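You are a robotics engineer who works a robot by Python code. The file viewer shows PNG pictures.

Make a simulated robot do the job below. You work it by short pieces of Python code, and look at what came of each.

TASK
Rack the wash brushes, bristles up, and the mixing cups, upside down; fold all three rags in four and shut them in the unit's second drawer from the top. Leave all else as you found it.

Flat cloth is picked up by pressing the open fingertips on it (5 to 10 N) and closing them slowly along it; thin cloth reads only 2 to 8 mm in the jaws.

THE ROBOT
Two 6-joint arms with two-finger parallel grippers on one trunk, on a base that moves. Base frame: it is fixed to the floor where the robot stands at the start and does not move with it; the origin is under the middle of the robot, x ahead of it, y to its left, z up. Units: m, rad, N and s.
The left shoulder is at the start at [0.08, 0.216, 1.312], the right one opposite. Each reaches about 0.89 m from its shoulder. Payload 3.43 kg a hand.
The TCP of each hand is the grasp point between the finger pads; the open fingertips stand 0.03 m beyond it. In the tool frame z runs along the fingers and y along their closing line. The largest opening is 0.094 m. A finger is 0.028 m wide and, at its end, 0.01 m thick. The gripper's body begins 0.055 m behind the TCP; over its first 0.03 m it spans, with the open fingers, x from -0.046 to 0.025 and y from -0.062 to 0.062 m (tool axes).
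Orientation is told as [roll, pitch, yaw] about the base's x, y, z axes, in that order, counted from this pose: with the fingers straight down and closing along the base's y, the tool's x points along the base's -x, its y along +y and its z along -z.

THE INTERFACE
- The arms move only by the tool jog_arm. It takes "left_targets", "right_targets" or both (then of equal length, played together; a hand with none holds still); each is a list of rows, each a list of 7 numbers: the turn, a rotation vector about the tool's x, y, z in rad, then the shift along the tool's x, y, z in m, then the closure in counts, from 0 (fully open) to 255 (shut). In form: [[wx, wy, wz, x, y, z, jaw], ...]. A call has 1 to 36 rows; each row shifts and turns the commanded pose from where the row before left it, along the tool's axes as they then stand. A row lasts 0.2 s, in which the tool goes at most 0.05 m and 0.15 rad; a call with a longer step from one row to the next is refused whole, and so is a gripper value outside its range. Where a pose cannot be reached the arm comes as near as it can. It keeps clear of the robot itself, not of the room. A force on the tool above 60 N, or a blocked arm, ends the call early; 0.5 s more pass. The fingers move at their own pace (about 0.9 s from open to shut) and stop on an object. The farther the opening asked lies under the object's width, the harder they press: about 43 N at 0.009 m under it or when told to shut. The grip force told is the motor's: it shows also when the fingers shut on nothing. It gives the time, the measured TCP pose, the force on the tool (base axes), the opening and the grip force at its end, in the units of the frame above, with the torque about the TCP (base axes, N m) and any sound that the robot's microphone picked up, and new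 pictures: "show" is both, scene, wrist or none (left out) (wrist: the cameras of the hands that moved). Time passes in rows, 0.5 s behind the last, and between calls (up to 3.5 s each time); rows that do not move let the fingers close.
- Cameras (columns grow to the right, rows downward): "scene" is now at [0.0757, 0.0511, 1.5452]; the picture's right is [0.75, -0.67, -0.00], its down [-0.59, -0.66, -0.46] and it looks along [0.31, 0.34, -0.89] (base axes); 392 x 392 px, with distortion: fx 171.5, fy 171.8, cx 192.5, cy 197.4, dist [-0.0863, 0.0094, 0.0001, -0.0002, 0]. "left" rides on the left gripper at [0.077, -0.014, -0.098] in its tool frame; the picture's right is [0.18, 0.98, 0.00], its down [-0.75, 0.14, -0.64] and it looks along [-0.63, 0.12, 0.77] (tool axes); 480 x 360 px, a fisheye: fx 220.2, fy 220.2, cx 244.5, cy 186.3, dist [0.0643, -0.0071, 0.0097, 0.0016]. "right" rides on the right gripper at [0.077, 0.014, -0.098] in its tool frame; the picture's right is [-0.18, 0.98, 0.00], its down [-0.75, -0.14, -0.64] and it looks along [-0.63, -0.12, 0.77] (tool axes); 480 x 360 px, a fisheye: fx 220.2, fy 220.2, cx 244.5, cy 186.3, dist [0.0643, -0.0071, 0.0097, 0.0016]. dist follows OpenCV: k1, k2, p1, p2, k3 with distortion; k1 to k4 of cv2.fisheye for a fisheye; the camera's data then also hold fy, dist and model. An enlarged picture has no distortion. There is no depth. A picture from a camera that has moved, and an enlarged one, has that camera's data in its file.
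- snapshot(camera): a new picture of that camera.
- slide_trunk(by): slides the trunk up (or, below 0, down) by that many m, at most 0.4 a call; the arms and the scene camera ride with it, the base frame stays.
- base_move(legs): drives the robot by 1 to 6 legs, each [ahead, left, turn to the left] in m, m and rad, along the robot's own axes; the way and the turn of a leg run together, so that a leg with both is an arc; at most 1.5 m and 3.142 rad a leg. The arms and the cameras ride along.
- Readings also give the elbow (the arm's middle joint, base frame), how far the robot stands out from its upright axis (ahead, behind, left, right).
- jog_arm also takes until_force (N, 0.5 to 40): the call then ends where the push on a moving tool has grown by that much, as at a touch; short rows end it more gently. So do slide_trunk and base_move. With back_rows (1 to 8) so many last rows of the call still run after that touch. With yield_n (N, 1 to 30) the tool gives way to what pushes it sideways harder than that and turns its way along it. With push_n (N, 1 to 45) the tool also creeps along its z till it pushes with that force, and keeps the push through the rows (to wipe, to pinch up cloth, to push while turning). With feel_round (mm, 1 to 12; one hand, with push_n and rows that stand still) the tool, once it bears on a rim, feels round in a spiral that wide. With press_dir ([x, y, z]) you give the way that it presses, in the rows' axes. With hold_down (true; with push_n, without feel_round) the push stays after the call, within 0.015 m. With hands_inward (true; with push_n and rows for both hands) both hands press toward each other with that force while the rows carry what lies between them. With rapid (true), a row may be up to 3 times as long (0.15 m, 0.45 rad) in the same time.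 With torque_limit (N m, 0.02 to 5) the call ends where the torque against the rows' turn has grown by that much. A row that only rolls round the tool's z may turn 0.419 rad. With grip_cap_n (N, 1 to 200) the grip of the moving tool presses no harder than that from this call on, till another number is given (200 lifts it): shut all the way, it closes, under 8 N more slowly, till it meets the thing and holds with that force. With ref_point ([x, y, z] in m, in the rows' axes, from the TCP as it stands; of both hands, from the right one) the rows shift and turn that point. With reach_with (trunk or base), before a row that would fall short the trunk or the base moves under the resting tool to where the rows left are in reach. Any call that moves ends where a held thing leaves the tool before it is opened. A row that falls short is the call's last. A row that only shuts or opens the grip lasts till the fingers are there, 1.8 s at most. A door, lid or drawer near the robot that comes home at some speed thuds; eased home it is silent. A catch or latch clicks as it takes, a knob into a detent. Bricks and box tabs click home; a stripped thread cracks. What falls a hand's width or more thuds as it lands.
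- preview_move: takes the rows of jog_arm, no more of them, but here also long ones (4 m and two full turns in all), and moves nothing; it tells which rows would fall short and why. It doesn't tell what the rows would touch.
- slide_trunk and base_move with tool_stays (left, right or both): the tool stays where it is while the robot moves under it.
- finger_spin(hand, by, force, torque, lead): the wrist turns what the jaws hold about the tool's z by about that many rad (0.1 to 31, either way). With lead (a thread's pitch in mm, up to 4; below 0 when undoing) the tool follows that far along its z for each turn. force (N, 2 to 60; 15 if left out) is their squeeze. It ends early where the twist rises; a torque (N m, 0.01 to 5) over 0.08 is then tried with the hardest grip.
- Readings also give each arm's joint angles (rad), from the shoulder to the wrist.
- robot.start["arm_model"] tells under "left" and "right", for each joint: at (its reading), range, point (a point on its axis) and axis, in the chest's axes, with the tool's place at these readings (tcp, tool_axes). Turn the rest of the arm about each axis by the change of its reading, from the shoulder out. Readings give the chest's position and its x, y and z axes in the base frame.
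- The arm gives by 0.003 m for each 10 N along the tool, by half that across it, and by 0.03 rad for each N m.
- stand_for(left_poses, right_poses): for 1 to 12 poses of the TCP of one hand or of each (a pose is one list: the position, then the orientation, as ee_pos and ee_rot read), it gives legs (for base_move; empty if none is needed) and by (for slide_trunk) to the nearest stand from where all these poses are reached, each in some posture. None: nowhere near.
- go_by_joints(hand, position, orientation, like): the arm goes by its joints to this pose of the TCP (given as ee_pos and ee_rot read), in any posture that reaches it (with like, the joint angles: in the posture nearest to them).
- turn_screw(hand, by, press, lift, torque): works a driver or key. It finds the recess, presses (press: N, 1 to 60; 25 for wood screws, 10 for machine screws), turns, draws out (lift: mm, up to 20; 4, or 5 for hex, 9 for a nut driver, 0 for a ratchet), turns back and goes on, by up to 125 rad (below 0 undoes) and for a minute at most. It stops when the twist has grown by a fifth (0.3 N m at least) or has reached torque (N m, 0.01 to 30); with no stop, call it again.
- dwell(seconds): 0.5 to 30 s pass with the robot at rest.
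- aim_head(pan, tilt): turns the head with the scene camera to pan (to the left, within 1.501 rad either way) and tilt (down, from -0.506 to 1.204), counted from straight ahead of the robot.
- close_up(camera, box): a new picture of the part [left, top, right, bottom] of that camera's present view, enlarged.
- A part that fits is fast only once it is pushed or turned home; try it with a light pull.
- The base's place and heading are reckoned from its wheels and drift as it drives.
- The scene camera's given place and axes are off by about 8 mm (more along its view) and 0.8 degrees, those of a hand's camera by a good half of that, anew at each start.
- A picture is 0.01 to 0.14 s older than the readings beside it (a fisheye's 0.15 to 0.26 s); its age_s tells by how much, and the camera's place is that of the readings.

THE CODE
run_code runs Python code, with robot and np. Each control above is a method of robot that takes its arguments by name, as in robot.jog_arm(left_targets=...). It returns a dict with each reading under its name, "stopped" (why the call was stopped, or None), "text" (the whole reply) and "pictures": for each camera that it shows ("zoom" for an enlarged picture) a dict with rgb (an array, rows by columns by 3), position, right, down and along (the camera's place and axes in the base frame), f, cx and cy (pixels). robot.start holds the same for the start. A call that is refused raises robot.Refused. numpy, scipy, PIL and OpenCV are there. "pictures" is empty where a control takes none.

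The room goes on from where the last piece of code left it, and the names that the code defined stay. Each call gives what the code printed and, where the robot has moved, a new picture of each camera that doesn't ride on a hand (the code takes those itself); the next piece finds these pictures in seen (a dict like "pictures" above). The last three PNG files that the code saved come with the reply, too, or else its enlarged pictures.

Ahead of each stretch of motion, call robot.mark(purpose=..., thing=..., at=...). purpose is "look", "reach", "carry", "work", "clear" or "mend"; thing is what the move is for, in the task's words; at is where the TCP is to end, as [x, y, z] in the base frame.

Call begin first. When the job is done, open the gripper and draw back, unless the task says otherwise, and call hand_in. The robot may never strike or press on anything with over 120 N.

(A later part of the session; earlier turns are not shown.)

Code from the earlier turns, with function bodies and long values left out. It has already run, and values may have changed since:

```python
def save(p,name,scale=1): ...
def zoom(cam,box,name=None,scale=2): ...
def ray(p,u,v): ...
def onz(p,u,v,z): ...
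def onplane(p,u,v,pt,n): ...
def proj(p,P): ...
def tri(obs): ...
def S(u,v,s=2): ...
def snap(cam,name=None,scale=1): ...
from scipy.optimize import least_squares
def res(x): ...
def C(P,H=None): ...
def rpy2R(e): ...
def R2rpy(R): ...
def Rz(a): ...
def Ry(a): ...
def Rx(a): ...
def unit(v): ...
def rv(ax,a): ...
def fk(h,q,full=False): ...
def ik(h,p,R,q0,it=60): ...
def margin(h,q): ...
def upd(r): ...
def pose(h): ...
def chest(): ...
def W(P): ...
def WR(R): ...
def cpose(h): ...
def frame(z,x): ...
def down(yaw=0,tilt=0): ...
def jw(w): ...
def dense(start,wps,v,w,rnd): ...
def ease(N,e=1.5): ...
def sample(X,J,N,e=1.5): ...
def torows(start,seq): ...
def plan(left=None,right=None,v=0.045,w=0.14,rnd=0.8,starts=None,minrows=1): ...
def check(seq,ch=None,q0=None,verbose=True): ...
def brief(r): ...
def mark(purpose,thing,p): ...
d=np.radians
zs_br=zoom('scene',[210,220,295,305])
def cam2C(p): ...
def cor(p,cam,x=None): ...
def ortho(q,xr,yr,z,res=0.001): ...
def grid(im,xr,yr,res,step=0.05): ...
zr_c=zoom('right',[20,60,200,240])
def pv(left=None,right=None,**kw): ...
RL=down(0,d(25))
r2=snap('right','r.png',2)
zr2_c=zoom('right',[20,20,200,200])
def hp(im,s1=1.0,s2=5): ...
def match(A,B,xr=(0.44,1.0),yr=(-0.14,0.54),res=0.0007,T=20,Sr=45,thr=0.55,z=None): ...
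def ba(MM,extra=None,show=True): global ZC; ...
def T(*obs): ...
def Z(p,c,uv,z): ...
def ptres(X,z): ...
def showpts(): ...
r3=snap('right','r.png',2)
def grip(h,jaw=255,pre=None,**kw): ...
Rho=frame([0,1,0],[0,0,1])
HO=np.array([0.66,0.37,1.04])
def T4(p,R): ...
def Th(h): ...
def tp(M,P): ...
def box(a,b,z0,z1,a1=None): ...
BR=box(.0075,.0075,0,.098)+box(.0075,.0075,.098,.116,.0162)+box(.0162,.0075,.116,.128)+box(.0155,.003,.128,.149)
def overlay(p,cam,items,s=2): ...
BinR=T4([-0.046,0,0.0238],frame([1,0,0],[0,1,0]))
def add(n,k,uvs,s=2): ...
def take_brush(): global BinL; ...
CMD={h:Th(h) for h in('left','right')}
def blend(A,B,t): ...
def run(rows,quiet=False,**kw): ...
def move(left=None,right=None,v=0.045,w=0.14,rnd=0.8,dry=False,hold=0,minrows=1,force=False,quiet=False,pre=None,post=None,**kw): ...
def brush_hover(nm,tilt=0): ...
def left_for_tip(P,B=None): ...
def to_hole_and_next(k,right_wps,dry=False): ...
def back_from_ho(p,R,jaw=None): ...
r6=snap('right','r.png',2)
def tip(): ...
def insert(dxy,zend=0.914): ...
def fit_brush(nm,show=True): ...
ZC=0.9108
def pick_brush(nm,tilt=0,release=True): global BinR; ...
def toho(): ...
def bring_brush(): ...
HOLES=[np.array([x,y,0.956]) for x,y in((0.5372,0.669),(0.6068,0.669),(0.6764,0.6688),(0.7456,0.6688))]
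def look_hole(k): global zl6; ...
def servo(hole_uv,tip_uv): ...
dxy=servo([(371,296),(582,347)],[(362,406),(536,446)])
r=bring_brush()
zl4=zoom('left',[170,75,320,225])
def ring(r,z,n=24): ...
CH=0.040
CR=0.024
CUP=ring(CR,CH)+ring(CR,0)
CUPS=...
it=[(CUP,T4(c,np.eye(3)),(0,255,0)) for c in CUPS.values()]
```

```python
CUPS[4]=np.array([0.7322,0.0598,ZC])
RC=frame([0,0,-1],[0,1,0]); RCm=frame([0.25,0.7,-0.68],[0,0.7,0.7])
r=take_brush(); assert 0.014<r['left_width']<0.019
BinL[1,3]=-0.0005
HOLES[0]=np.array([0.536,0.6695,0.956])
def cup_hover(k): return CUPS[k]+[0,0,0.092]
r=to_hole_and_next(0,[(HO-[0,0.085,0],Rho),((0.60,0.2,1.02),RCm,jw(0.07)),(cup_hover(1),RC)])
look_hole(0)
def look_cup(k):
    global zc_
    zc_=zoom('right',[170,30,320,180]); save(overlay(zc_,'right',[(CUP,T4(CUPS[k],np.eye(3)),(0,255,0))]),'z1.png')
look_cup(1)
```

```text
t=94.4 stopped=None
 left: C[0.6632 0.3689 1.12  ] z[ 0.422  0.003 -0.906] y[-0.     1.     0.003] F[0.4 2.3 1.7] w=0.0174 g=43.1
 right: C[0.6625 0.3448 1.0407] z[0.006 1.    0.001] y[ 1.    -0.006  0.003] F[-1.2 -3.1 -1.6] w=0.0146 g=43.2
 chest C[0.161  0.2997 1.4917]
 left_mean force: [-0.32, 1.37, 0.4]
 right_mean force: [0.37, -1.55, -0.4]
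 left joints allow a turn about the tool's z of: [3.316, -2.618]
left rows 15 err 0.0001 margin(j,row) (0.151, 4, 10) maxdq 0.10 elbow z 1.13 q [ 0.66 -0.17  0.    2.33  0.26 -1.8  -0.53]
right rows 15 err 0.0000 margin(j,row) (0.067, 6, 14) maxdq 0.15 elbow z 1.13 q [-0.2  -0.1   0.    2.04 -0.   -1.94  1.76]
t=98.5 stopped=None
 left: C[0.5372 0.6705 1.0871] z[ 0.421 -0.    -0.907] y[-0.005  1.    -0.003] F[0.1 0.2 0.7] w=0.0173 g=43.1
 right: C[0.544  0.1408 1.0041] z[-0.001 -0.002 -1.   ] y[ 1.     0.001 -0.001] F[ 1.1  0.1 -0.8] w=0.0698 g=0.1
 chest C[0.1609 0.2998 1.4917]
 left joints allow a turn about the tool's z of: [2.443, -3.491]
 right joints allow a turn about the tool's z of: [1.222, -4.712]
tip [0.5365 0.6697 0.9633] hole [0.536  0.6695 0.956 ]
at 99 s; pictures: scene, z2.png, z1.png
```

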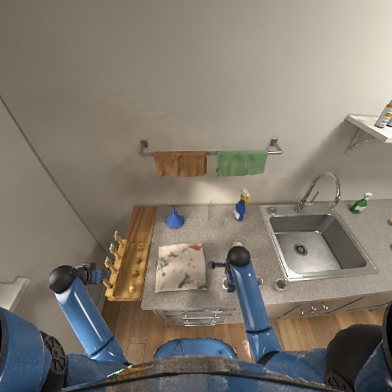

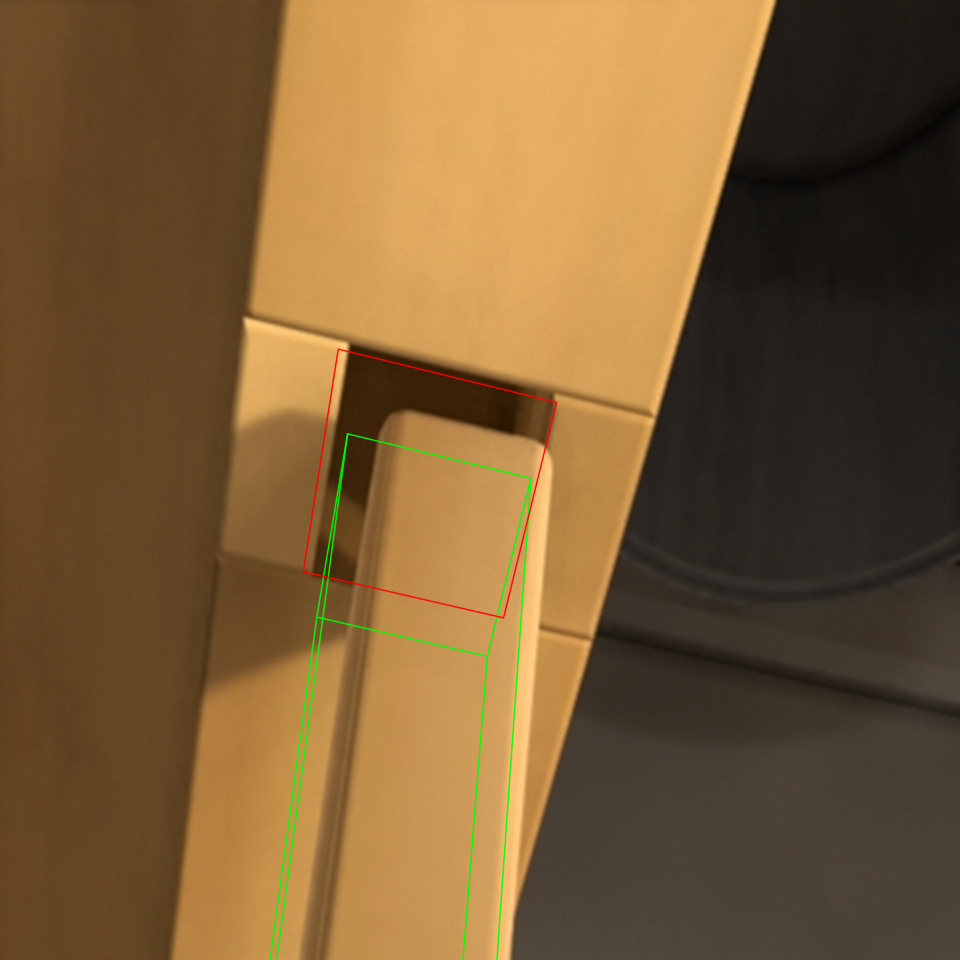

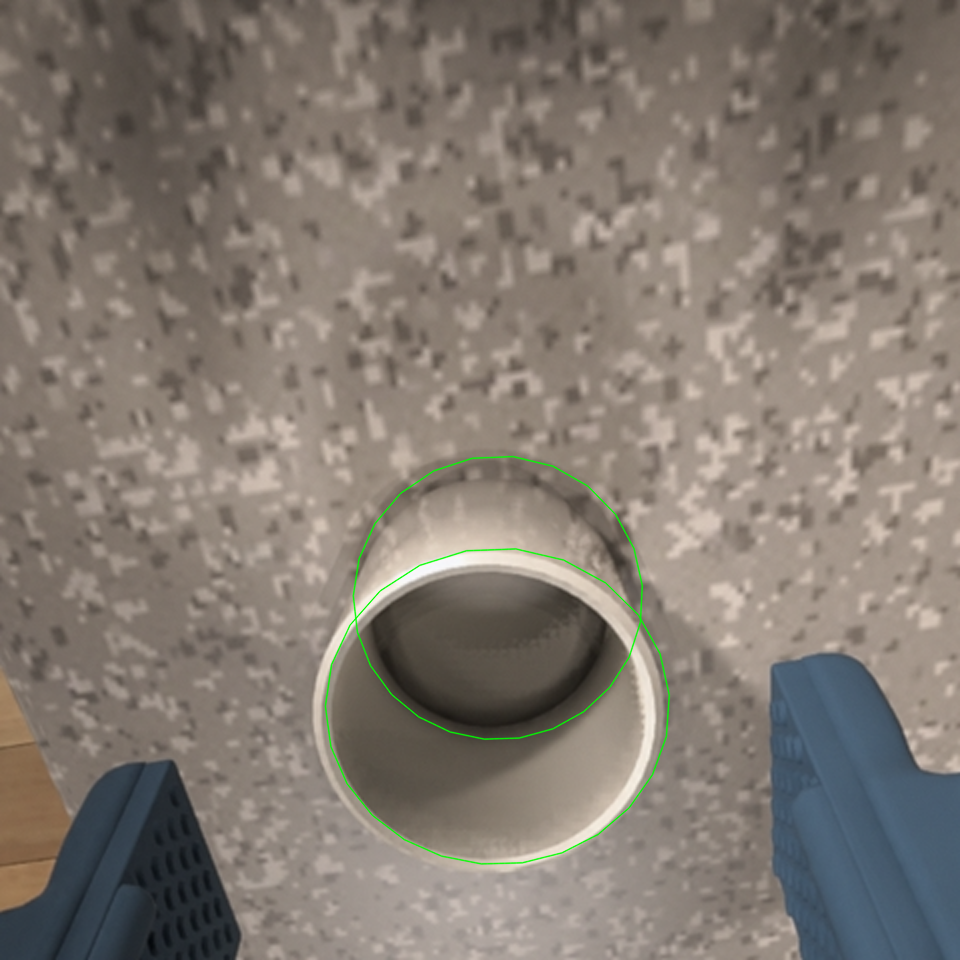

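```python
dxy=servo([(349,342),(555,394)],[(384,403),(555,442)])
r=insert(dxy+[0.0003,0])
def fit_cup(k,uvs):
    P=np.array([Z(zc_,'right',uv,ZC+CH) for uv in uvs])[:,:2]
    s=least_squares(lambda x:np.linalg.norm(P-x[:2],axis=1)-x[2],[*CUPS[k][:2],0.024]); print('cup',k,s.x,'shift',(s.x[:2]-CUPS[k][:2])*1000); CUPS[k]=np.array([*s.x[:2],ZC])
fit_cup(1,[(313,715),(490,556),(661,715),(495,870)])
```

```text
hole [0.5357 0.6698 0.956 ] tip [0.5334 0.6715 0.9633] d [ 2.2641 -1.7406 -7.346 ]
t=101.5 stopped=stopped in row 12 (left hand): the force on the tool changed by as much as was asked; the commanded pose now lies on the row's line, as far along as the tool got
 left: C[0.5408 0.6703 1.0445] z[ 0.419 -0.    -0.908] y[-0.005  1.    -0.003] F[0.2 0.2 1.1] w=0.0173 g=43.2
 right: C[0.5441 0.1409 1.004 ] z[-0.001 -0.    -1.   ] y[ 1.     0.001 -0.001] F[-0.1 -0.5  0.4] w=0.0698 g=0.2
 chest C[0.1609 0.2998 1.4916]
 left joints allow a turn about the tool's z of: [2.443, -3.491]
 stopped in row 12 (left hand): the force on the tool changed by as much as was asked; the commanded pose now lies on the row's line, as far along as the tool got
tip [0.5398 0.6695 0.9207]
cup 1 [0.5427 0.1398 0.0242] shift [-1.5572 -0.8317]
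at 102 s; pictures: scene
```

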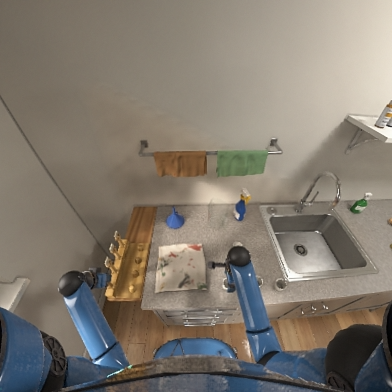

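```python
RLh=frame([0,-1,0],[-1,0,0]); RLm=frame([0.25,-0.68,-0.69],[-1,0,0]); HC_=np.array([0.64,0.28,1.05])
def pick_cup(k,left_wps,pre):
    global CinR
    p=CUPS[k]+[0,0,CH+0.004]; mark('reach','mixing cup',p)
    r=move(right=[(p+[0,0,0.015],RC),(p,RC,None,0.6)],left=left_wps,v=0.025,pre=pre,post={'right':255},quiet=True,grip_cap_n=20)
    B=np.linalg.inv(Th('right'))@T4(CUPS[k],np.eye(3)); print('cup in right',B[:3,3]); B[1,3]=0; CinR=B; brief(r); return r
def bring_cup(left_pre,dry=False):
    p,R=CMD['right'][:3,3],CMD['right'][:3,:3]; mark('carry','mixing cup',HC_)
    mid=(p+HC_)/2; mid[2]=1.02
    return move(right=[(p+[0,0,0.035],R),(mid,RCm),(HC_,Rho)],left=left_pre+[((0.63,0.45,1.065),RLm,jw(0.072)),(HC_+[0,0.10,0],RLh)],dry=dry)
pl=CMD['left'][:3,3]
r=pick_cup(1,[(pl+[-0.015,0,0.03],RL),(pl+[-0.02,-0.003,0.08],RL)],{'left':jw(0.045)})
assert 0.042<r['right_width']<0.052
r=bring_cup([((0.57,0.54,1.115),down(0,d(22)))])
zl4=zoom('left',[140,50,350,260]); save(overlay(zl4,'left',[(CUP,Th('right')@CinR,(0,255,0))]),'z1.png'); r7=snap('right','r.png',2)
```

```text
cup in right [-0.0005  0.0012  0.045 ]
t=105.3 stopped=None
 left: C[0.5191 0.6656 1.1231] z[ 0.419 -0.    -0.908] y[-0.005  1.    -0.003] F[ 0.4 -0.6 -0.2] w=0.0453 g=0.0
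 right: C[0.5417 0.1402 0.9558] z[-0.002 -0.    -1.   ] y[ 1.     0.001 -0.002] F[ 0.  -0.9  0.4] w=0.048 g=17.3
 chest C[0.1607 0.2998 1.4917]
 left joints allow a turn about the tool's z of: [2.443, -3.491]
 right joints allow a turn about the tool's z of: [1.222, -4.712]
left rows 16 err 0.0000 margin(j,row) (0.09, 6, 0) maxdq 0.19 elbow z 1.13 q [ 0.19  0.17  0.    1.23  1.54 -1.74 -0.17]
right rows 16 err 0.0000 margin(j,row) (0.157, 6, 1) maxdq 0.13 elbow z 1.13 q [ 0.01  0.16  0.    1.24  1.57 -1.59  1.4 ]
t=109.1 stopped=None
 left: C[0.6388 0.3785 1.0516] z[-0.001 -1.    -0.001] y[ 0.     0.001 -1.   ] F[-0.1 -1.5  0. ] w=0.0724 g=0.0
 right: C[0.6378 0.2796 1.0521] z[ 0.004  1.    -0.001] y[ 1.    -0.004 -0.   ] F[-0.3  0.7 -0.7] w=0.048 g=16.7
 chest C[0.1605 0.2999 1.4917]
 left joints allow a turn about the tool's z of: [2.793, -3.142]
 right joints allow a turn about the tool's z of: [1.571, -4.363]
at 109 s; pictures: scene, z1.png, r.png
```

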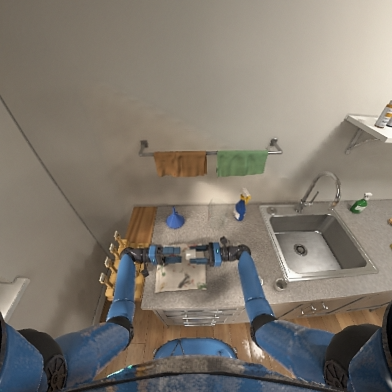

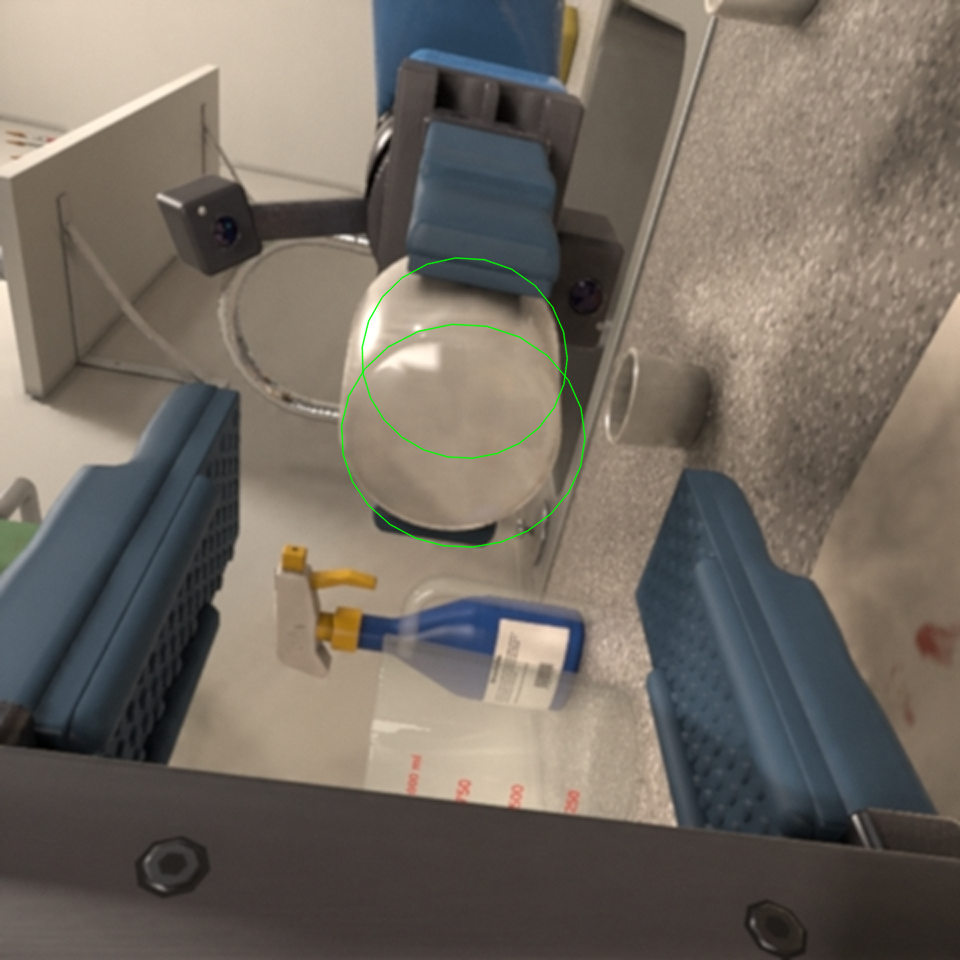

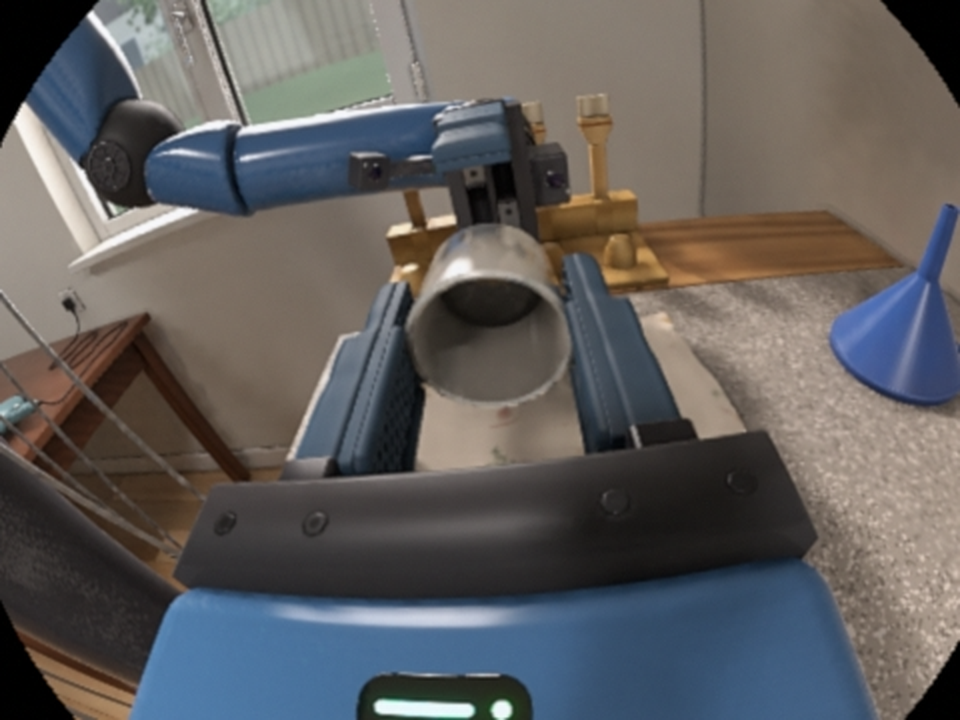

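```python
PEGS=[np.array([x,y,0.918]) for x,y in((0.5365,0.5803),(0.606,0.580),(0.6757,0.5795),(0.7453,0.579))]
def take_cup():
    global CinL
    M=Th('right')@CinR; g=M[:3,3]+[0,0,0.001]; mark('reach','mixing cup',g)
    r=move(left=[(g,RLh,jw(0.066))],v=0.025,quiet=True,post={'left':255},grip_cap_n=20); brief(r)
    CinL=np.linalg.inv(Th('left'))@Th('right')@CinR; CinL[1,3]=0; print('cup in left',CinL[:3,3],CinL[:3,2]); return r
RD=down(0,0)
def to_peg(k,right_wps,dry=False):
    p=PEGS[k]+[0,0,CH+0.037]-RD@CinL[:3,3]; p0=CMD['left'][:3,3]; mark('carry','mixing cup',p)
    mid=np.array([(p0[0]+p[0])/2,0.46,1.04])
    return move(left=[(p0+[0,0.04,0],RLh),(mid,RLm),(p+[0,-0.01,0.02],RD),(p,RD,None,0.6)],right=right_wps,pre={'right':jw(0.07)},dry=dry)
def back_cup(k):
    p=cup_hover(k); p0=CMD['right'][:3,3]; mid=(p+p0)/2+[0,-0.02,0]; mid[2]=1.025
    return [(p0+[0,-0.04,0],Rho),(mid,RCm),(p,RC)]
PEG=ring(0.015,0)+ring(0.015,0.012)+ring(0.008,0.025)
def look_peg(k):
    z=zoom('left',[160,40,330,210]); save(overlay(z,'left',[(CUP,Th('left')@CinL,(0,255,0))]+[(PEG,T4(p,np.eye(3)),(255,0,0)) for p in PEGS]),'z2.png')
    print('cup',(Th('left')@CinL)[:3,3],'peg',PEGS[k])
r=take_cup(); assert 0.04<r['left_width']<0.052
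r=to_peg(3,back_cup(2))
look_peg(3); look_cup(2)
z=zoom('scene',[110,230,160,280]); save(overlay(z,'scene',[(CUP,Th('left')@CinL,(0,255,0))]+[(PEG,T4(p,np.eye(3)),(255,0,0)) for p in PEGS]),'z3.png')
```

```text
t=111.9 stopped=None
 left: C[0.6377 0.3232 1.0519] z[-0.006 -1.     0.001] y[-0.003 -0.001 -1.   ] F[-1.3  0.8  0.2] w=0.0463 g=21.2
 right: C[0.6383 0.2794 1.0517] z[ 0.006  1.    -0.001] y[ 1.    -0.006 -0.001] F[ 1.7 -1.  -0.8] w=0.048 g=16.7
 chest C[0.161  0.2997 1.4917]
 left joints allow a turn about the tool's z of: [2.793, -3.142]
cup in left [-0.0008  0.     -0.0013] [ 0.0022 -0.0003  1.    ]
left rows 15 err 0.0000 margin(j,row) (0.191, 6, 11) maxdq 0.14 elbow z 1.14 q [ 0.14  0.43  0.    1.32  0.   -1.75 -0.13]
right rows 15 err 0.0000 margin(j,row) (0.066, 6, 13) maxdq 0.14 elbow z 1.13 q [ 0.24 -0.08  0.    2.02  0.   -1.94  1.32]
t=116.0 stopped=None
 left: C[0.7425 0.5756 0.9945] z[-0.001 -0.005 -1.   ] y[-0.     1.    -0.005] F[ 0.1 -0.3 -0.2] w=0.0463 g=21.0
 right: C[0.5473 0.003  1.0027] z[-0.003 -0.002 -1.   ] y[ 1.     0.004 -0.003] F[-0.4 -0.1  0. ] w=0.0701 g=0.0
 chest C[0.161  0.2999 1.4917]
 left joints allow a turn about the tool's z of: [2.793, -3.142]
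 right joints allow a turn about the tool's z of: [1.571, -4.189]
cup [0.7433 0.5756 0.9958] peg [0.7453 0.579  0.918 ]
at 116 s; pictures: scene, z2.png, z1.png, z3.png
```

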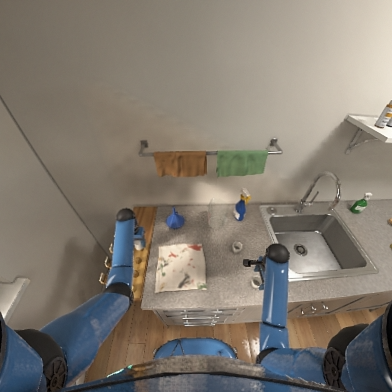

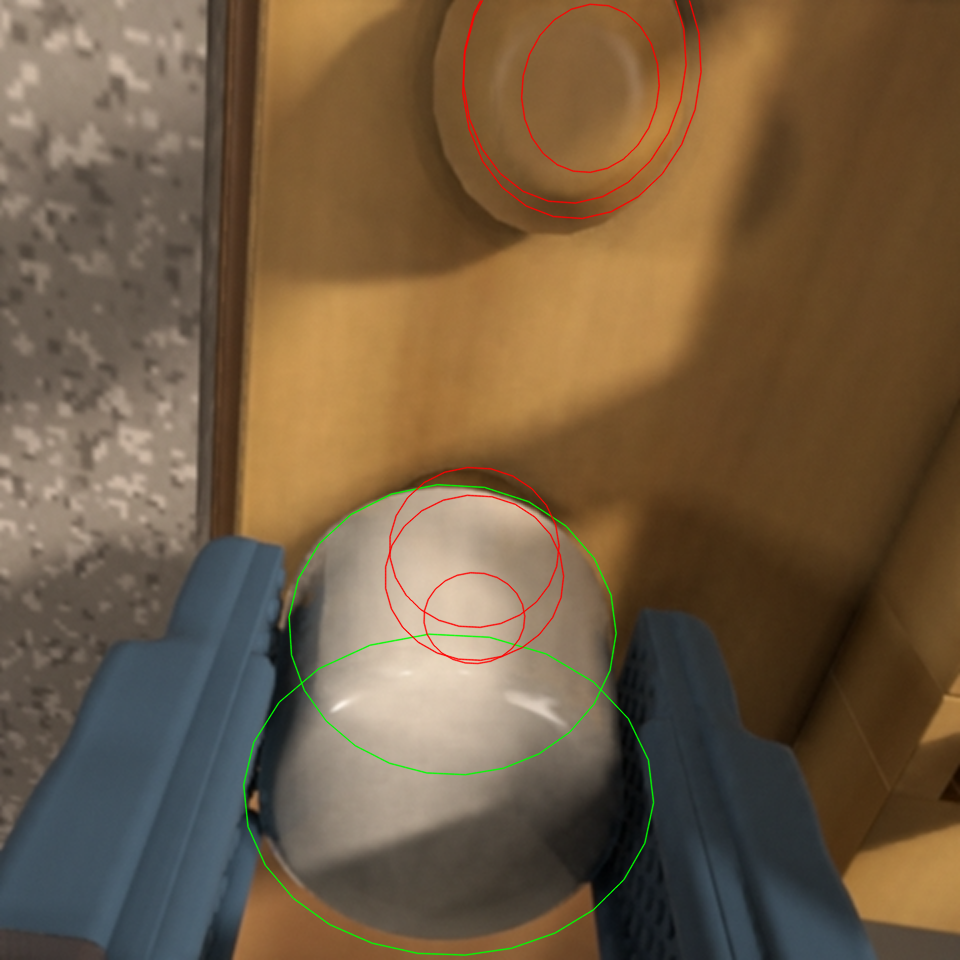

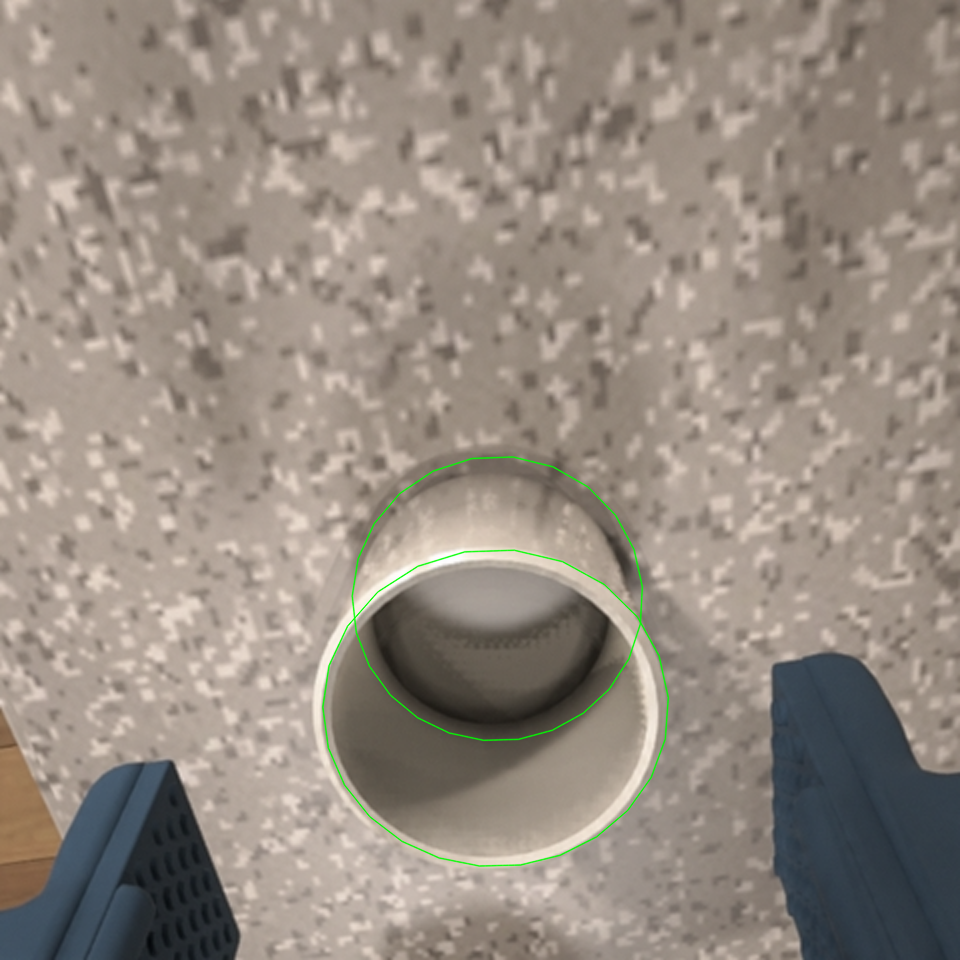

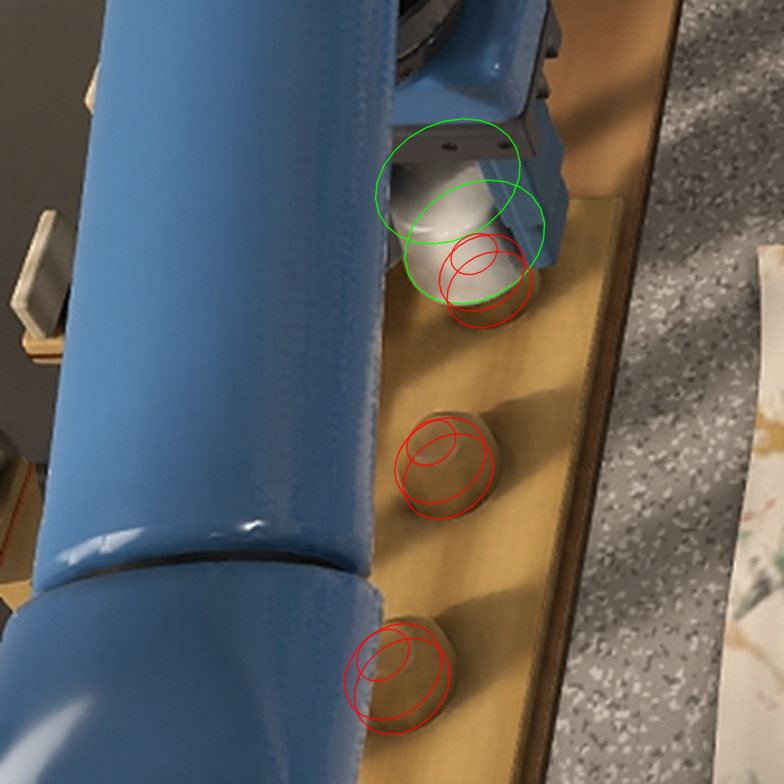

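```python
PEGS=[np.array([x,y,0.918]) for x,y in((0.537,0.5775),(0.6067,0.5772),(0.6763,0.5768),(0.746,0.5765))]
def cupL(): return (Th('left')@CinL)[:3,3]
def seat_cup(k):
    p,R=CMD['left'][:3,3].copy(),CMD['left'][:3,:3].copy(); t=cupL(); dxy=PEGS[k][:2]-t[:2]
    p1=p+[dxy[0],dxy[1],-0.008]; p2=p+[dxy[0],dxy[1],0.953-t[2]]; mark('carry','mixing cup',p2)
    r=move(left=[(p1,R),(p2,R)],v=0.005,rnd=0.3,until_force=3,quiet=True); brief(r); print('cup bottom',cupL()); return r
r=seat_cup(3)
assert cupL()[2]<0.963
fit_cup(2,[(313,712),(490,553),(664,712),(495,866)])
def next_cup(k):
    pl=CMD['left'][:3,3]
    r=pick_cup(k,[(pl+[0,0,0.05],RD)],{'left':jw(0.062)})
    assert 0.042<r['right_width']<0.052
    r=bring_cup([])
    zl4=zoom('left',[140,50,350,260]); save(overlay(zl4,'left',[(CUP,Th('right')@CinR,(0,255,0))]),'z1.png'); snap('right','r.png',2)
next_cup(2)
```

```text
t=118.5 stopped=stopped in row 10 (left hand): the force on the tool changed by as much as was asked; the commanded pose now lies on the row's line, as far along as the tool got
 left: C[0.7456 0.5788 0.9576] z[ 0.    -0.004 -1.   ] y[-0.002  1.    -0.004] F[-1.1  0.5  0.9] w=0.0463 g=21.4
 right: C[0.5475 0.003  1.0027] z[-0.004  0.001 -1.   ] y[ 1.     0.004 -0.004] F[ 0.1  0.2 -0.9] w=0.0701 g=0.1
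 chest C[0.161  0.2997 1.4916]
 left joints allow a turn about the tool's z of: [2.793, -3.142]
 stopped in row 10 (left hand): the force on the tool changed by as much as was asked; the commanded pose now lies on the row's line, as far along as the tool got
cup bottom [0.7464 0.5788 0.9589]
cup 2 [0.5457 0.003  0.0241] shift [-0.9692 -0.0743]
cup in right [0.0006 0.     0.0449]
t=122.1 stopped=None
 left: C[0.747  0.5795 1.0089] z[ 0.     0.002 -1.   ] y[0.    1.    0.002] F[-0.2  0.4  0.4] w=0.0623 g=0.1
 right: C[0.546  0.0024 0.9557] z[-0.007 -0.    -1.   ] y[ 1.     0.007 -0.007] F[-0.8  0.2  0.6] w=0.0469 g=16.7
 chest C[0.161  0.2997 1.4917]
 left joints allow a turn about the tool's z of: [2.793, -3.142]
 right joints allow a turn about the tool's z of: [1.571, -4.189]
left rows 14 err 0.0000 margin(j,row) (0.155, 6, 2) maxdq 0.13 elbow z 1.13 q [ 0.19  0.16  0.    1.24  1.54 -1.74 -0.17]
right rows 14 err 0.0000 margin(j,row) (0.113, 6, 2) maxdq 0.14 elbow z 1.13 q [ 0.01  0.16  0.    1.24  1.57 -1.59  1.4 ]
t=125.5 stopped=None
 left: C[0.6403 0.3797 1.0492] z[-0.002 -1.     0.002] y[ 0.001 -0.002 -1.   ] F[-0.1  0.1  0.1] w=0.0718 g=0.0
 right: C[0.6415 0.2804 1.0523] z[ 0.001  1.    -0.004] y[ 1.    -0.001 -0.004] F[-1.7  1.  -0.9] w=0.0469 g=16.7
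 chest C[0.1603 0.2997 1.4913]
 left joints allow a turn about the tool's z of: [2.793, -3.142]
 right joints allow a turn about the tool's z of: [1.571, -4.363]
at 126 s; pictures: scene, z1.png, r.png
```

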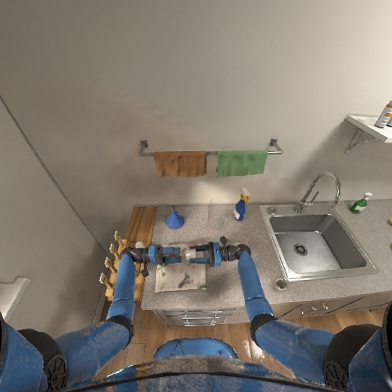

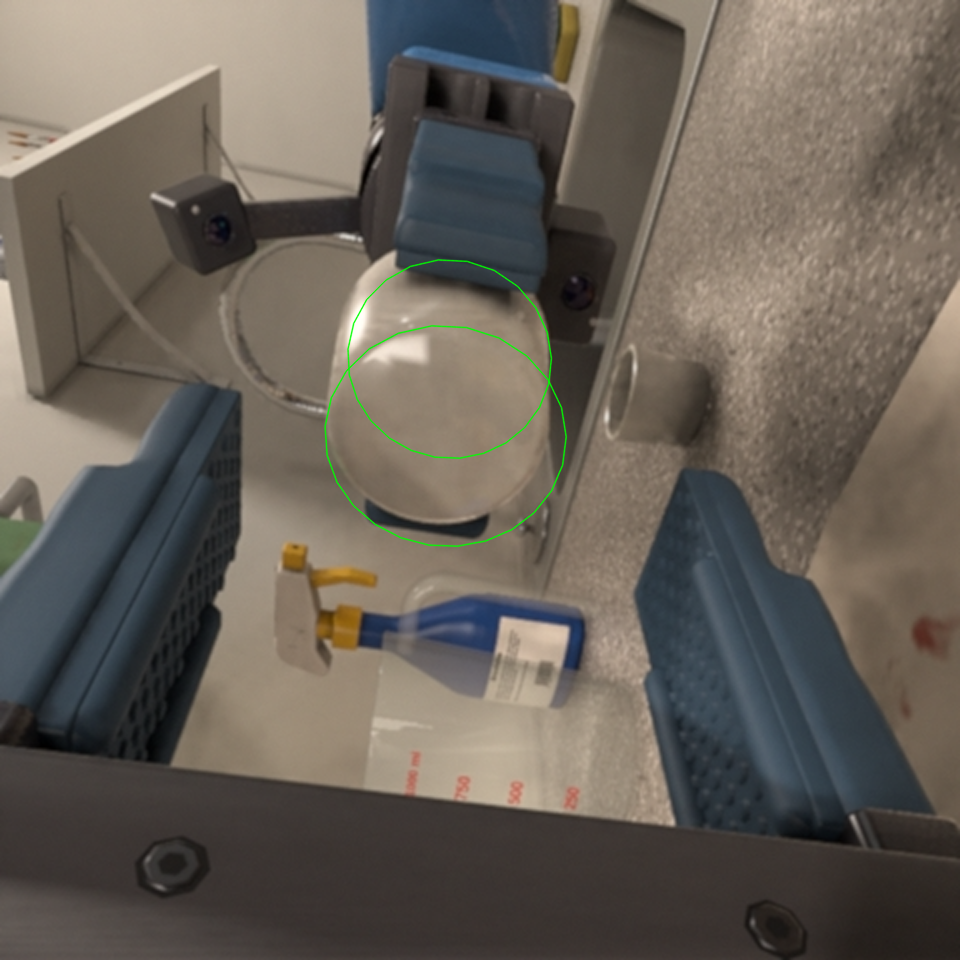

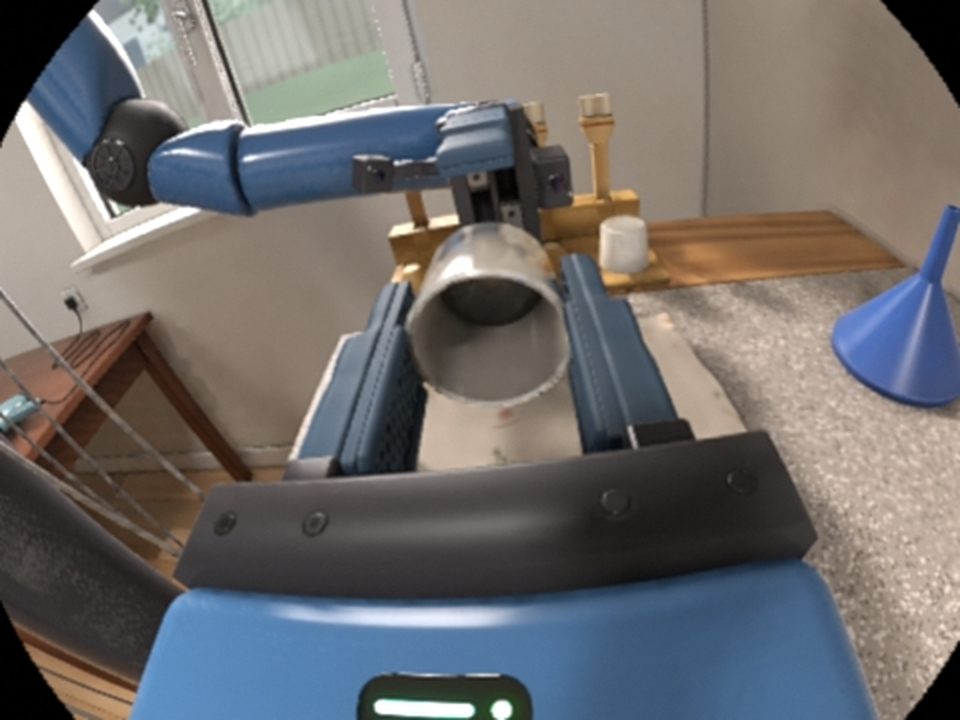

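```python
r=take_cup(); assert 0.04<r['left_width']<0.052
r=to_peg(2,back_cup(3))
look_peg(2); look_cup(3)
```

```text
t=128.4 stopped=None
 left: C[0.6412 0.3236 1.0533] z[-0.006 -1.     0.001] y[ 0.001 -0.001 -1.   ] F[-1.  -0.7  1. ] w=0.0455 g=16.6
 right: C[0.6391 0.2809 1.0527] z[ 0.004  1.    -0.006] y[ 1.    -0.004 -0.005] F[ 1.5  0.4 -2.8] w=0.0469 g=17.4
 chest C[0.1608 0.2999 1.4913]
 left joints allow a turn about the tool's z of: [2.793, -3.142]
cup in left [ 0.002   0.     -0.0022] [ 0.0052 -0.0051  1.    ]
left rows 15 err 0.0000 margin(j,row) (0.116, 6, 12) maxdq 0.14 elbow z 1.13 q [ 0.16  0.24  0.    1.6   0.   -1.84 -0.14]
right rows 15 err 0.0000 margin(j,row) (0.018, 6, 11) maxdq 0.14 elbow z 1.13 q [ 0.56 -0.01  0.    1.94  0.   -1.94  1.  ]
t=132.7 stopped=None
 left: C[0.6779 0.5782 0.9928] z[ 0.002  0.    -1.   ] y[-0.003  1.     0.   ] F[-0.3  0.3  0.2] w=0.0455 g=16.9
 right: C[ 0.5278 -0.1043  1.0025] z[-0.002 -0.    -1.   ] y[ 1.     0.004 -0.002] F[-0.5 -0.  -1. ] w=0.0698 g=0.1
 chest C[0.1606 0.3    1.4913]
 left joints allow a turn about the tool's z of: [2.793, -3.142]
 right joints allow a turn about the tool's z of: [1.92, -4.014]
cup [0.6759 0.5782 0.995 ] peg [0.6763 0.5768 0.918 ]
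at 133 s; pictures: scene, z2.png, z1.png
```

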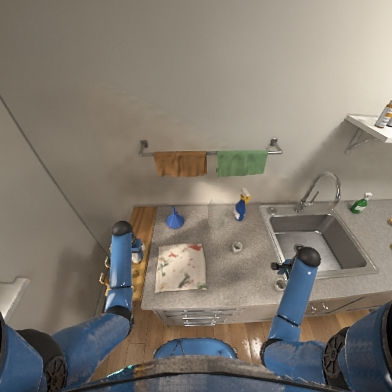

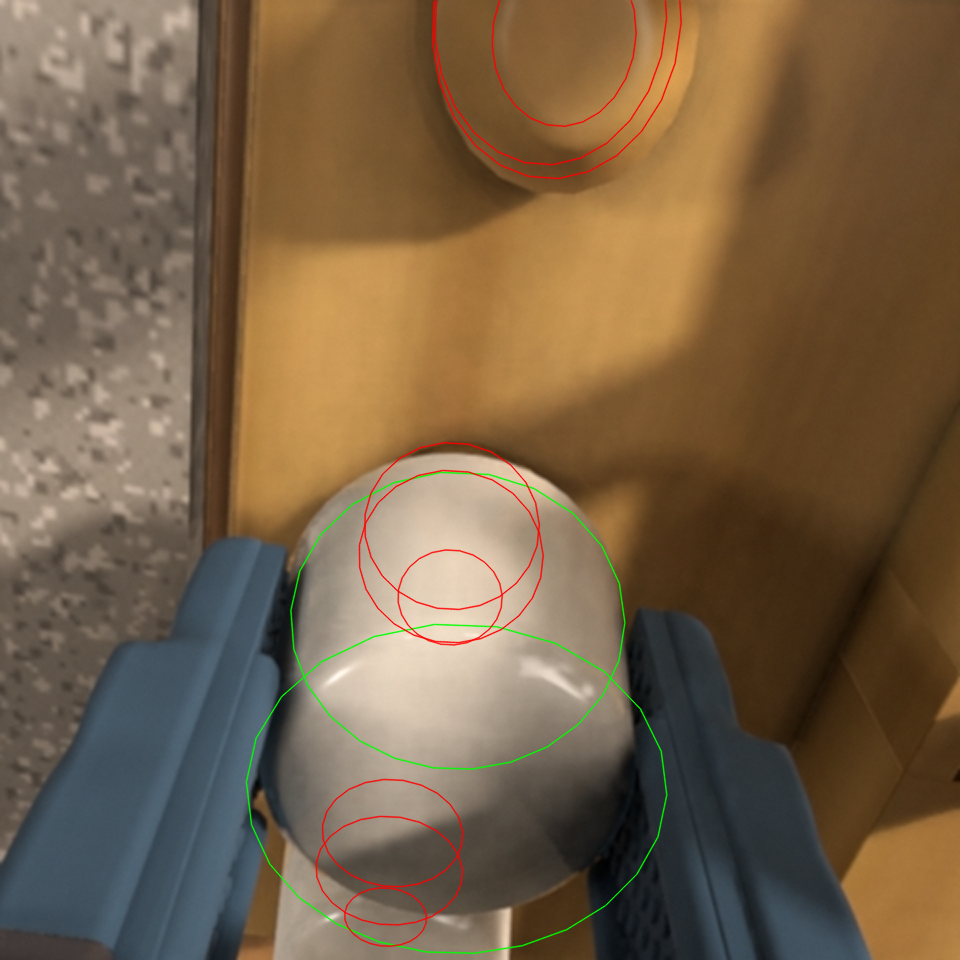

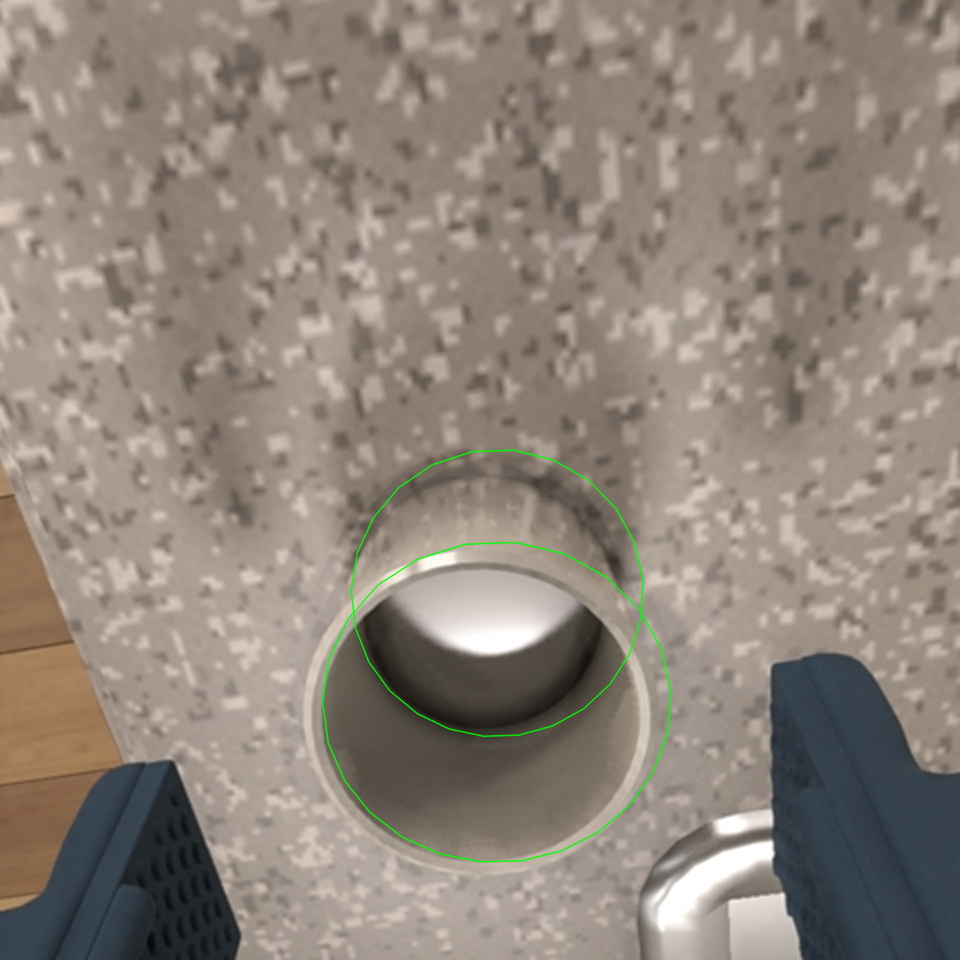

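```python
CinL[0,3]+=0.002
for p in PEGS[:3]: p+=[0.001,0.0005,0]
r=seat_cup(2)
assert cupL()[2]<0.963
fit_cup(3,[(304,715),(482,554),(651,715),(487,874)])
next_cup(3)
```

```text
t=135.3 stopped=stopped in row 10 (left hand): the force on the tool changed by as much as was asked; the commanded pose now lies on the row's line, as far along as the tool got
 left: C[0.6816 0.5766 0.9562] z[ 0.002  0.    -1.   ] y[-0.003  1.     0.   ] F[0.2 0.3 1.3] w=0.0455 g=16.5
 right: C[ 0.5282 -0.1039  1.0023] z[-0.002  0.002 -1.   ] y[ 1.     0.004 -0.002] F[-0.3 -0.1  0.3] w=0.0698 g=0.2
 chest C[0.1608 0.2999 1.4912]
 left joints allow a turn about the tool's z of: [2.793, -3.142]
 stopped in row 10 (left hand): the force on the tool changed by as much as was asked; the commanded pose now lies on the row's line, as far along as the tool got
cup bottom [0.6777 0.5766 0.9584]
cup 3 [ 0.5248 -0.1041  0.0242] shift [-2.8687 -1.4721]
cup in right [-0.0018  0.0007  0.045 ]
t=139.0 stopped=None
 left: C[0.6812 0.5758 1.0074] z[ 0.     0.002 -1.   ] y[0.005 1.    0.002] F[-0.8 -0.6 -0.8] w=0.0625 g=0.0
 right: C[ 0.5243 -0.1023  0.9558] z[-0.004  0.002 -1.   ] y[ 1.     0.004 -0.004] F[ 0.2 -0.6  0.3] w=0.048 g=16.7
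 chest C[0.1608 0.2998 1.4913]
 left joints allow a turn about the tool's z of: [2.793, -3.142]
 right joints allow a turn about the tool's z of: [1.92, -3.84]
left rows 14 err 0.0000 margin(j,row) (0.11, 6, 1) maxdq 0.13 elbow z 1.13 q [ 0.19  0.17  0.    1.24  1.54 -1.74 -0.17]
right rows 14 err 0.0000 margin(j,row) (0.052, 6, 3) maxdq 0.14 elbow z 1.13 q [ 0.01  0.16  0.    1.24  1.57 -1.59  1.4 ]
t=142.2 stopped=None
 left: C[0.6392 0.3785 1.0501] z[-0.001 -1.     0.   ] y[-0.002 -0.    -1.   ] F[0.2 0.  0.2] w=0.0724 g=0.0
 right: C[0.6391 0.2797 1.0497] z[-0.001  1.    -0.003] y[1.    0.001 0.004] F[-0.4  0.6  0.6] w=0.048 g=16.7
 chest C[0.1609 0.3    1.4913]
 left joints allow a turn about the tool's z of: [2.793, -3.142]
 right joints allow a turn about the tool's z of: [1.571, -4.363]
at 142 s; pictures: scene, z1.png, r.png
```

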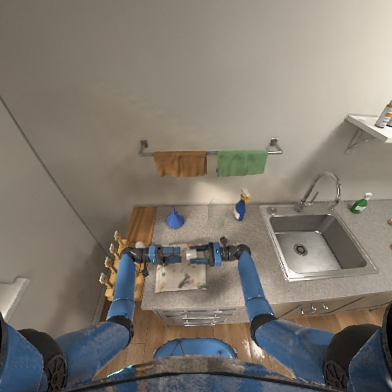

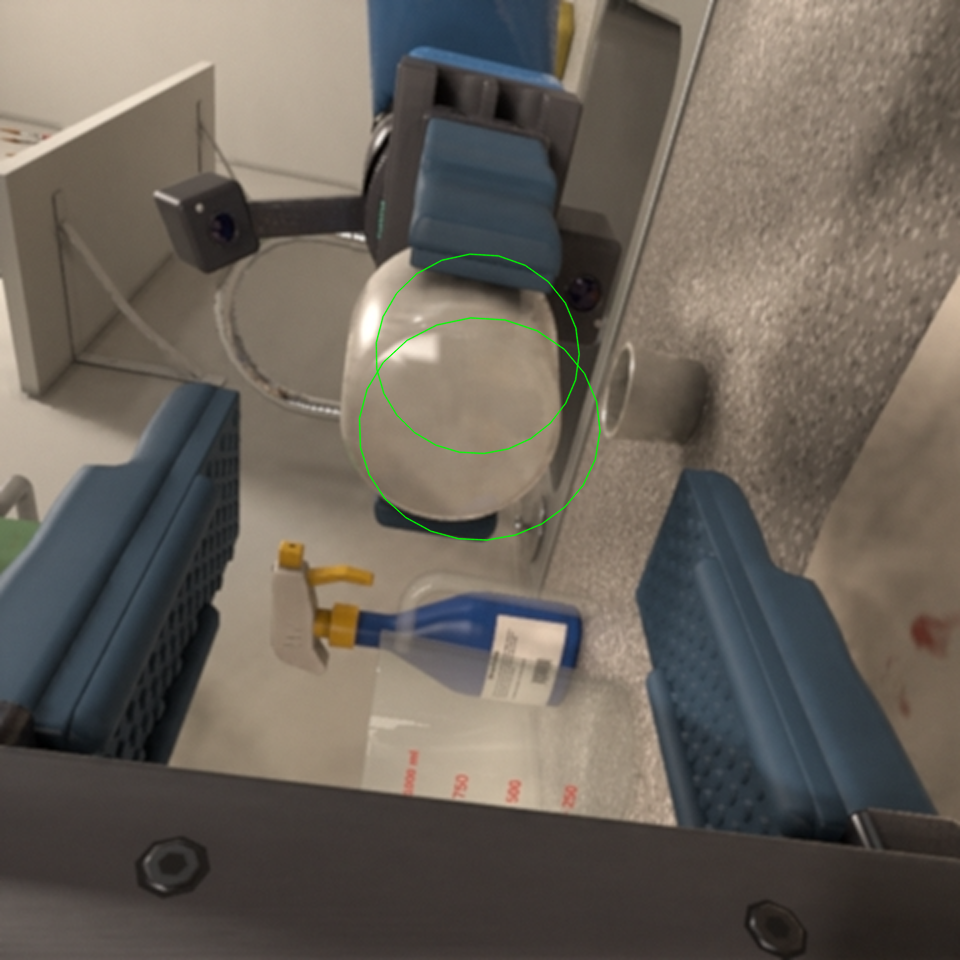

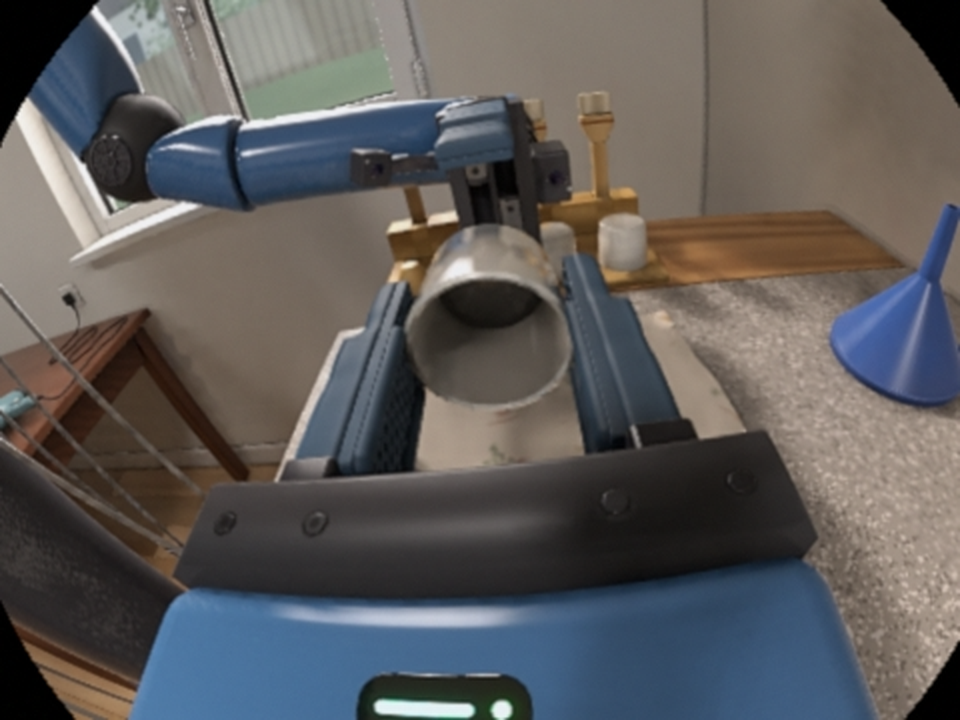

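```python
CinR[0,3]=0.002
r=take_cup(); assert 0.04<r['left_width']<0.052
r=to_peg(1,back_cup(4))
look_peg(1); look_cup(4)
```

```text
t=145.3 stopped=None
 left: C[0.6387 0.3247 1.0528] z[-0.002 -1.    -0.005] y[ 0.003  0.005 -1.   ] F[ 1.5 -0.4 -0.4] w=0.046 g=20.9
 right: C[0.6388 0.2795 1.05  ] z[-0.003  1.     0.   ] y[1.    0.003 0.003] F[-1.2 -0.5  2.1] w=0.048 g=16.9
 chest C[0.1609 0.3    1.4913]
 left joints allow a turn about the tool's z of: [2.793, -3.142]
cup in left [-0.      0.      0.0002] [-0.0008 -0.0067  1.    ]
left rows 15 err 0.0000 margin(j,row) (0.057, 6, 12) maxdq 0.14 elbow z 1.13 q [ 0.19  0.06  0.    1.85  0.   -1.9  -0.17]
right rows 15 err 0.0000 margin(j,row) (0.212, 6, 14) maxdq 0.13 elbow z 1.14 q [ 0.03  0.41  0.    1.39 -0.   -1.8   1.52]
t=149.4 stopped=None
 left: C[0.6074 0.5793 0.998 ] z[ 0.002  0.004 -1.   ] y[0.002 1.    0.004] F[-0.1 -0.1 -0.2] w=0.046 g=21.9
 right: C[0.7329 0.0593 1.005 ] z[-0.005 -0.001 -1.   ] y[ 1.    -0.    -0.005] F[-0.6 -0.2  0.3] w=0.0701 g=0.1
 chest C[0.1606 0.3    1.4913]
 left joints allow a turn about the tool's z of: [2.793, -3.142]
 right joints allow a turn about the tool's z of: [1.396, -4.538]
cup [0.6074 0.5793 0.9978] peg [0.6077 0.5777 0.918 ]
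at 149 s; pictures: scene, z2.png, z1.png
```

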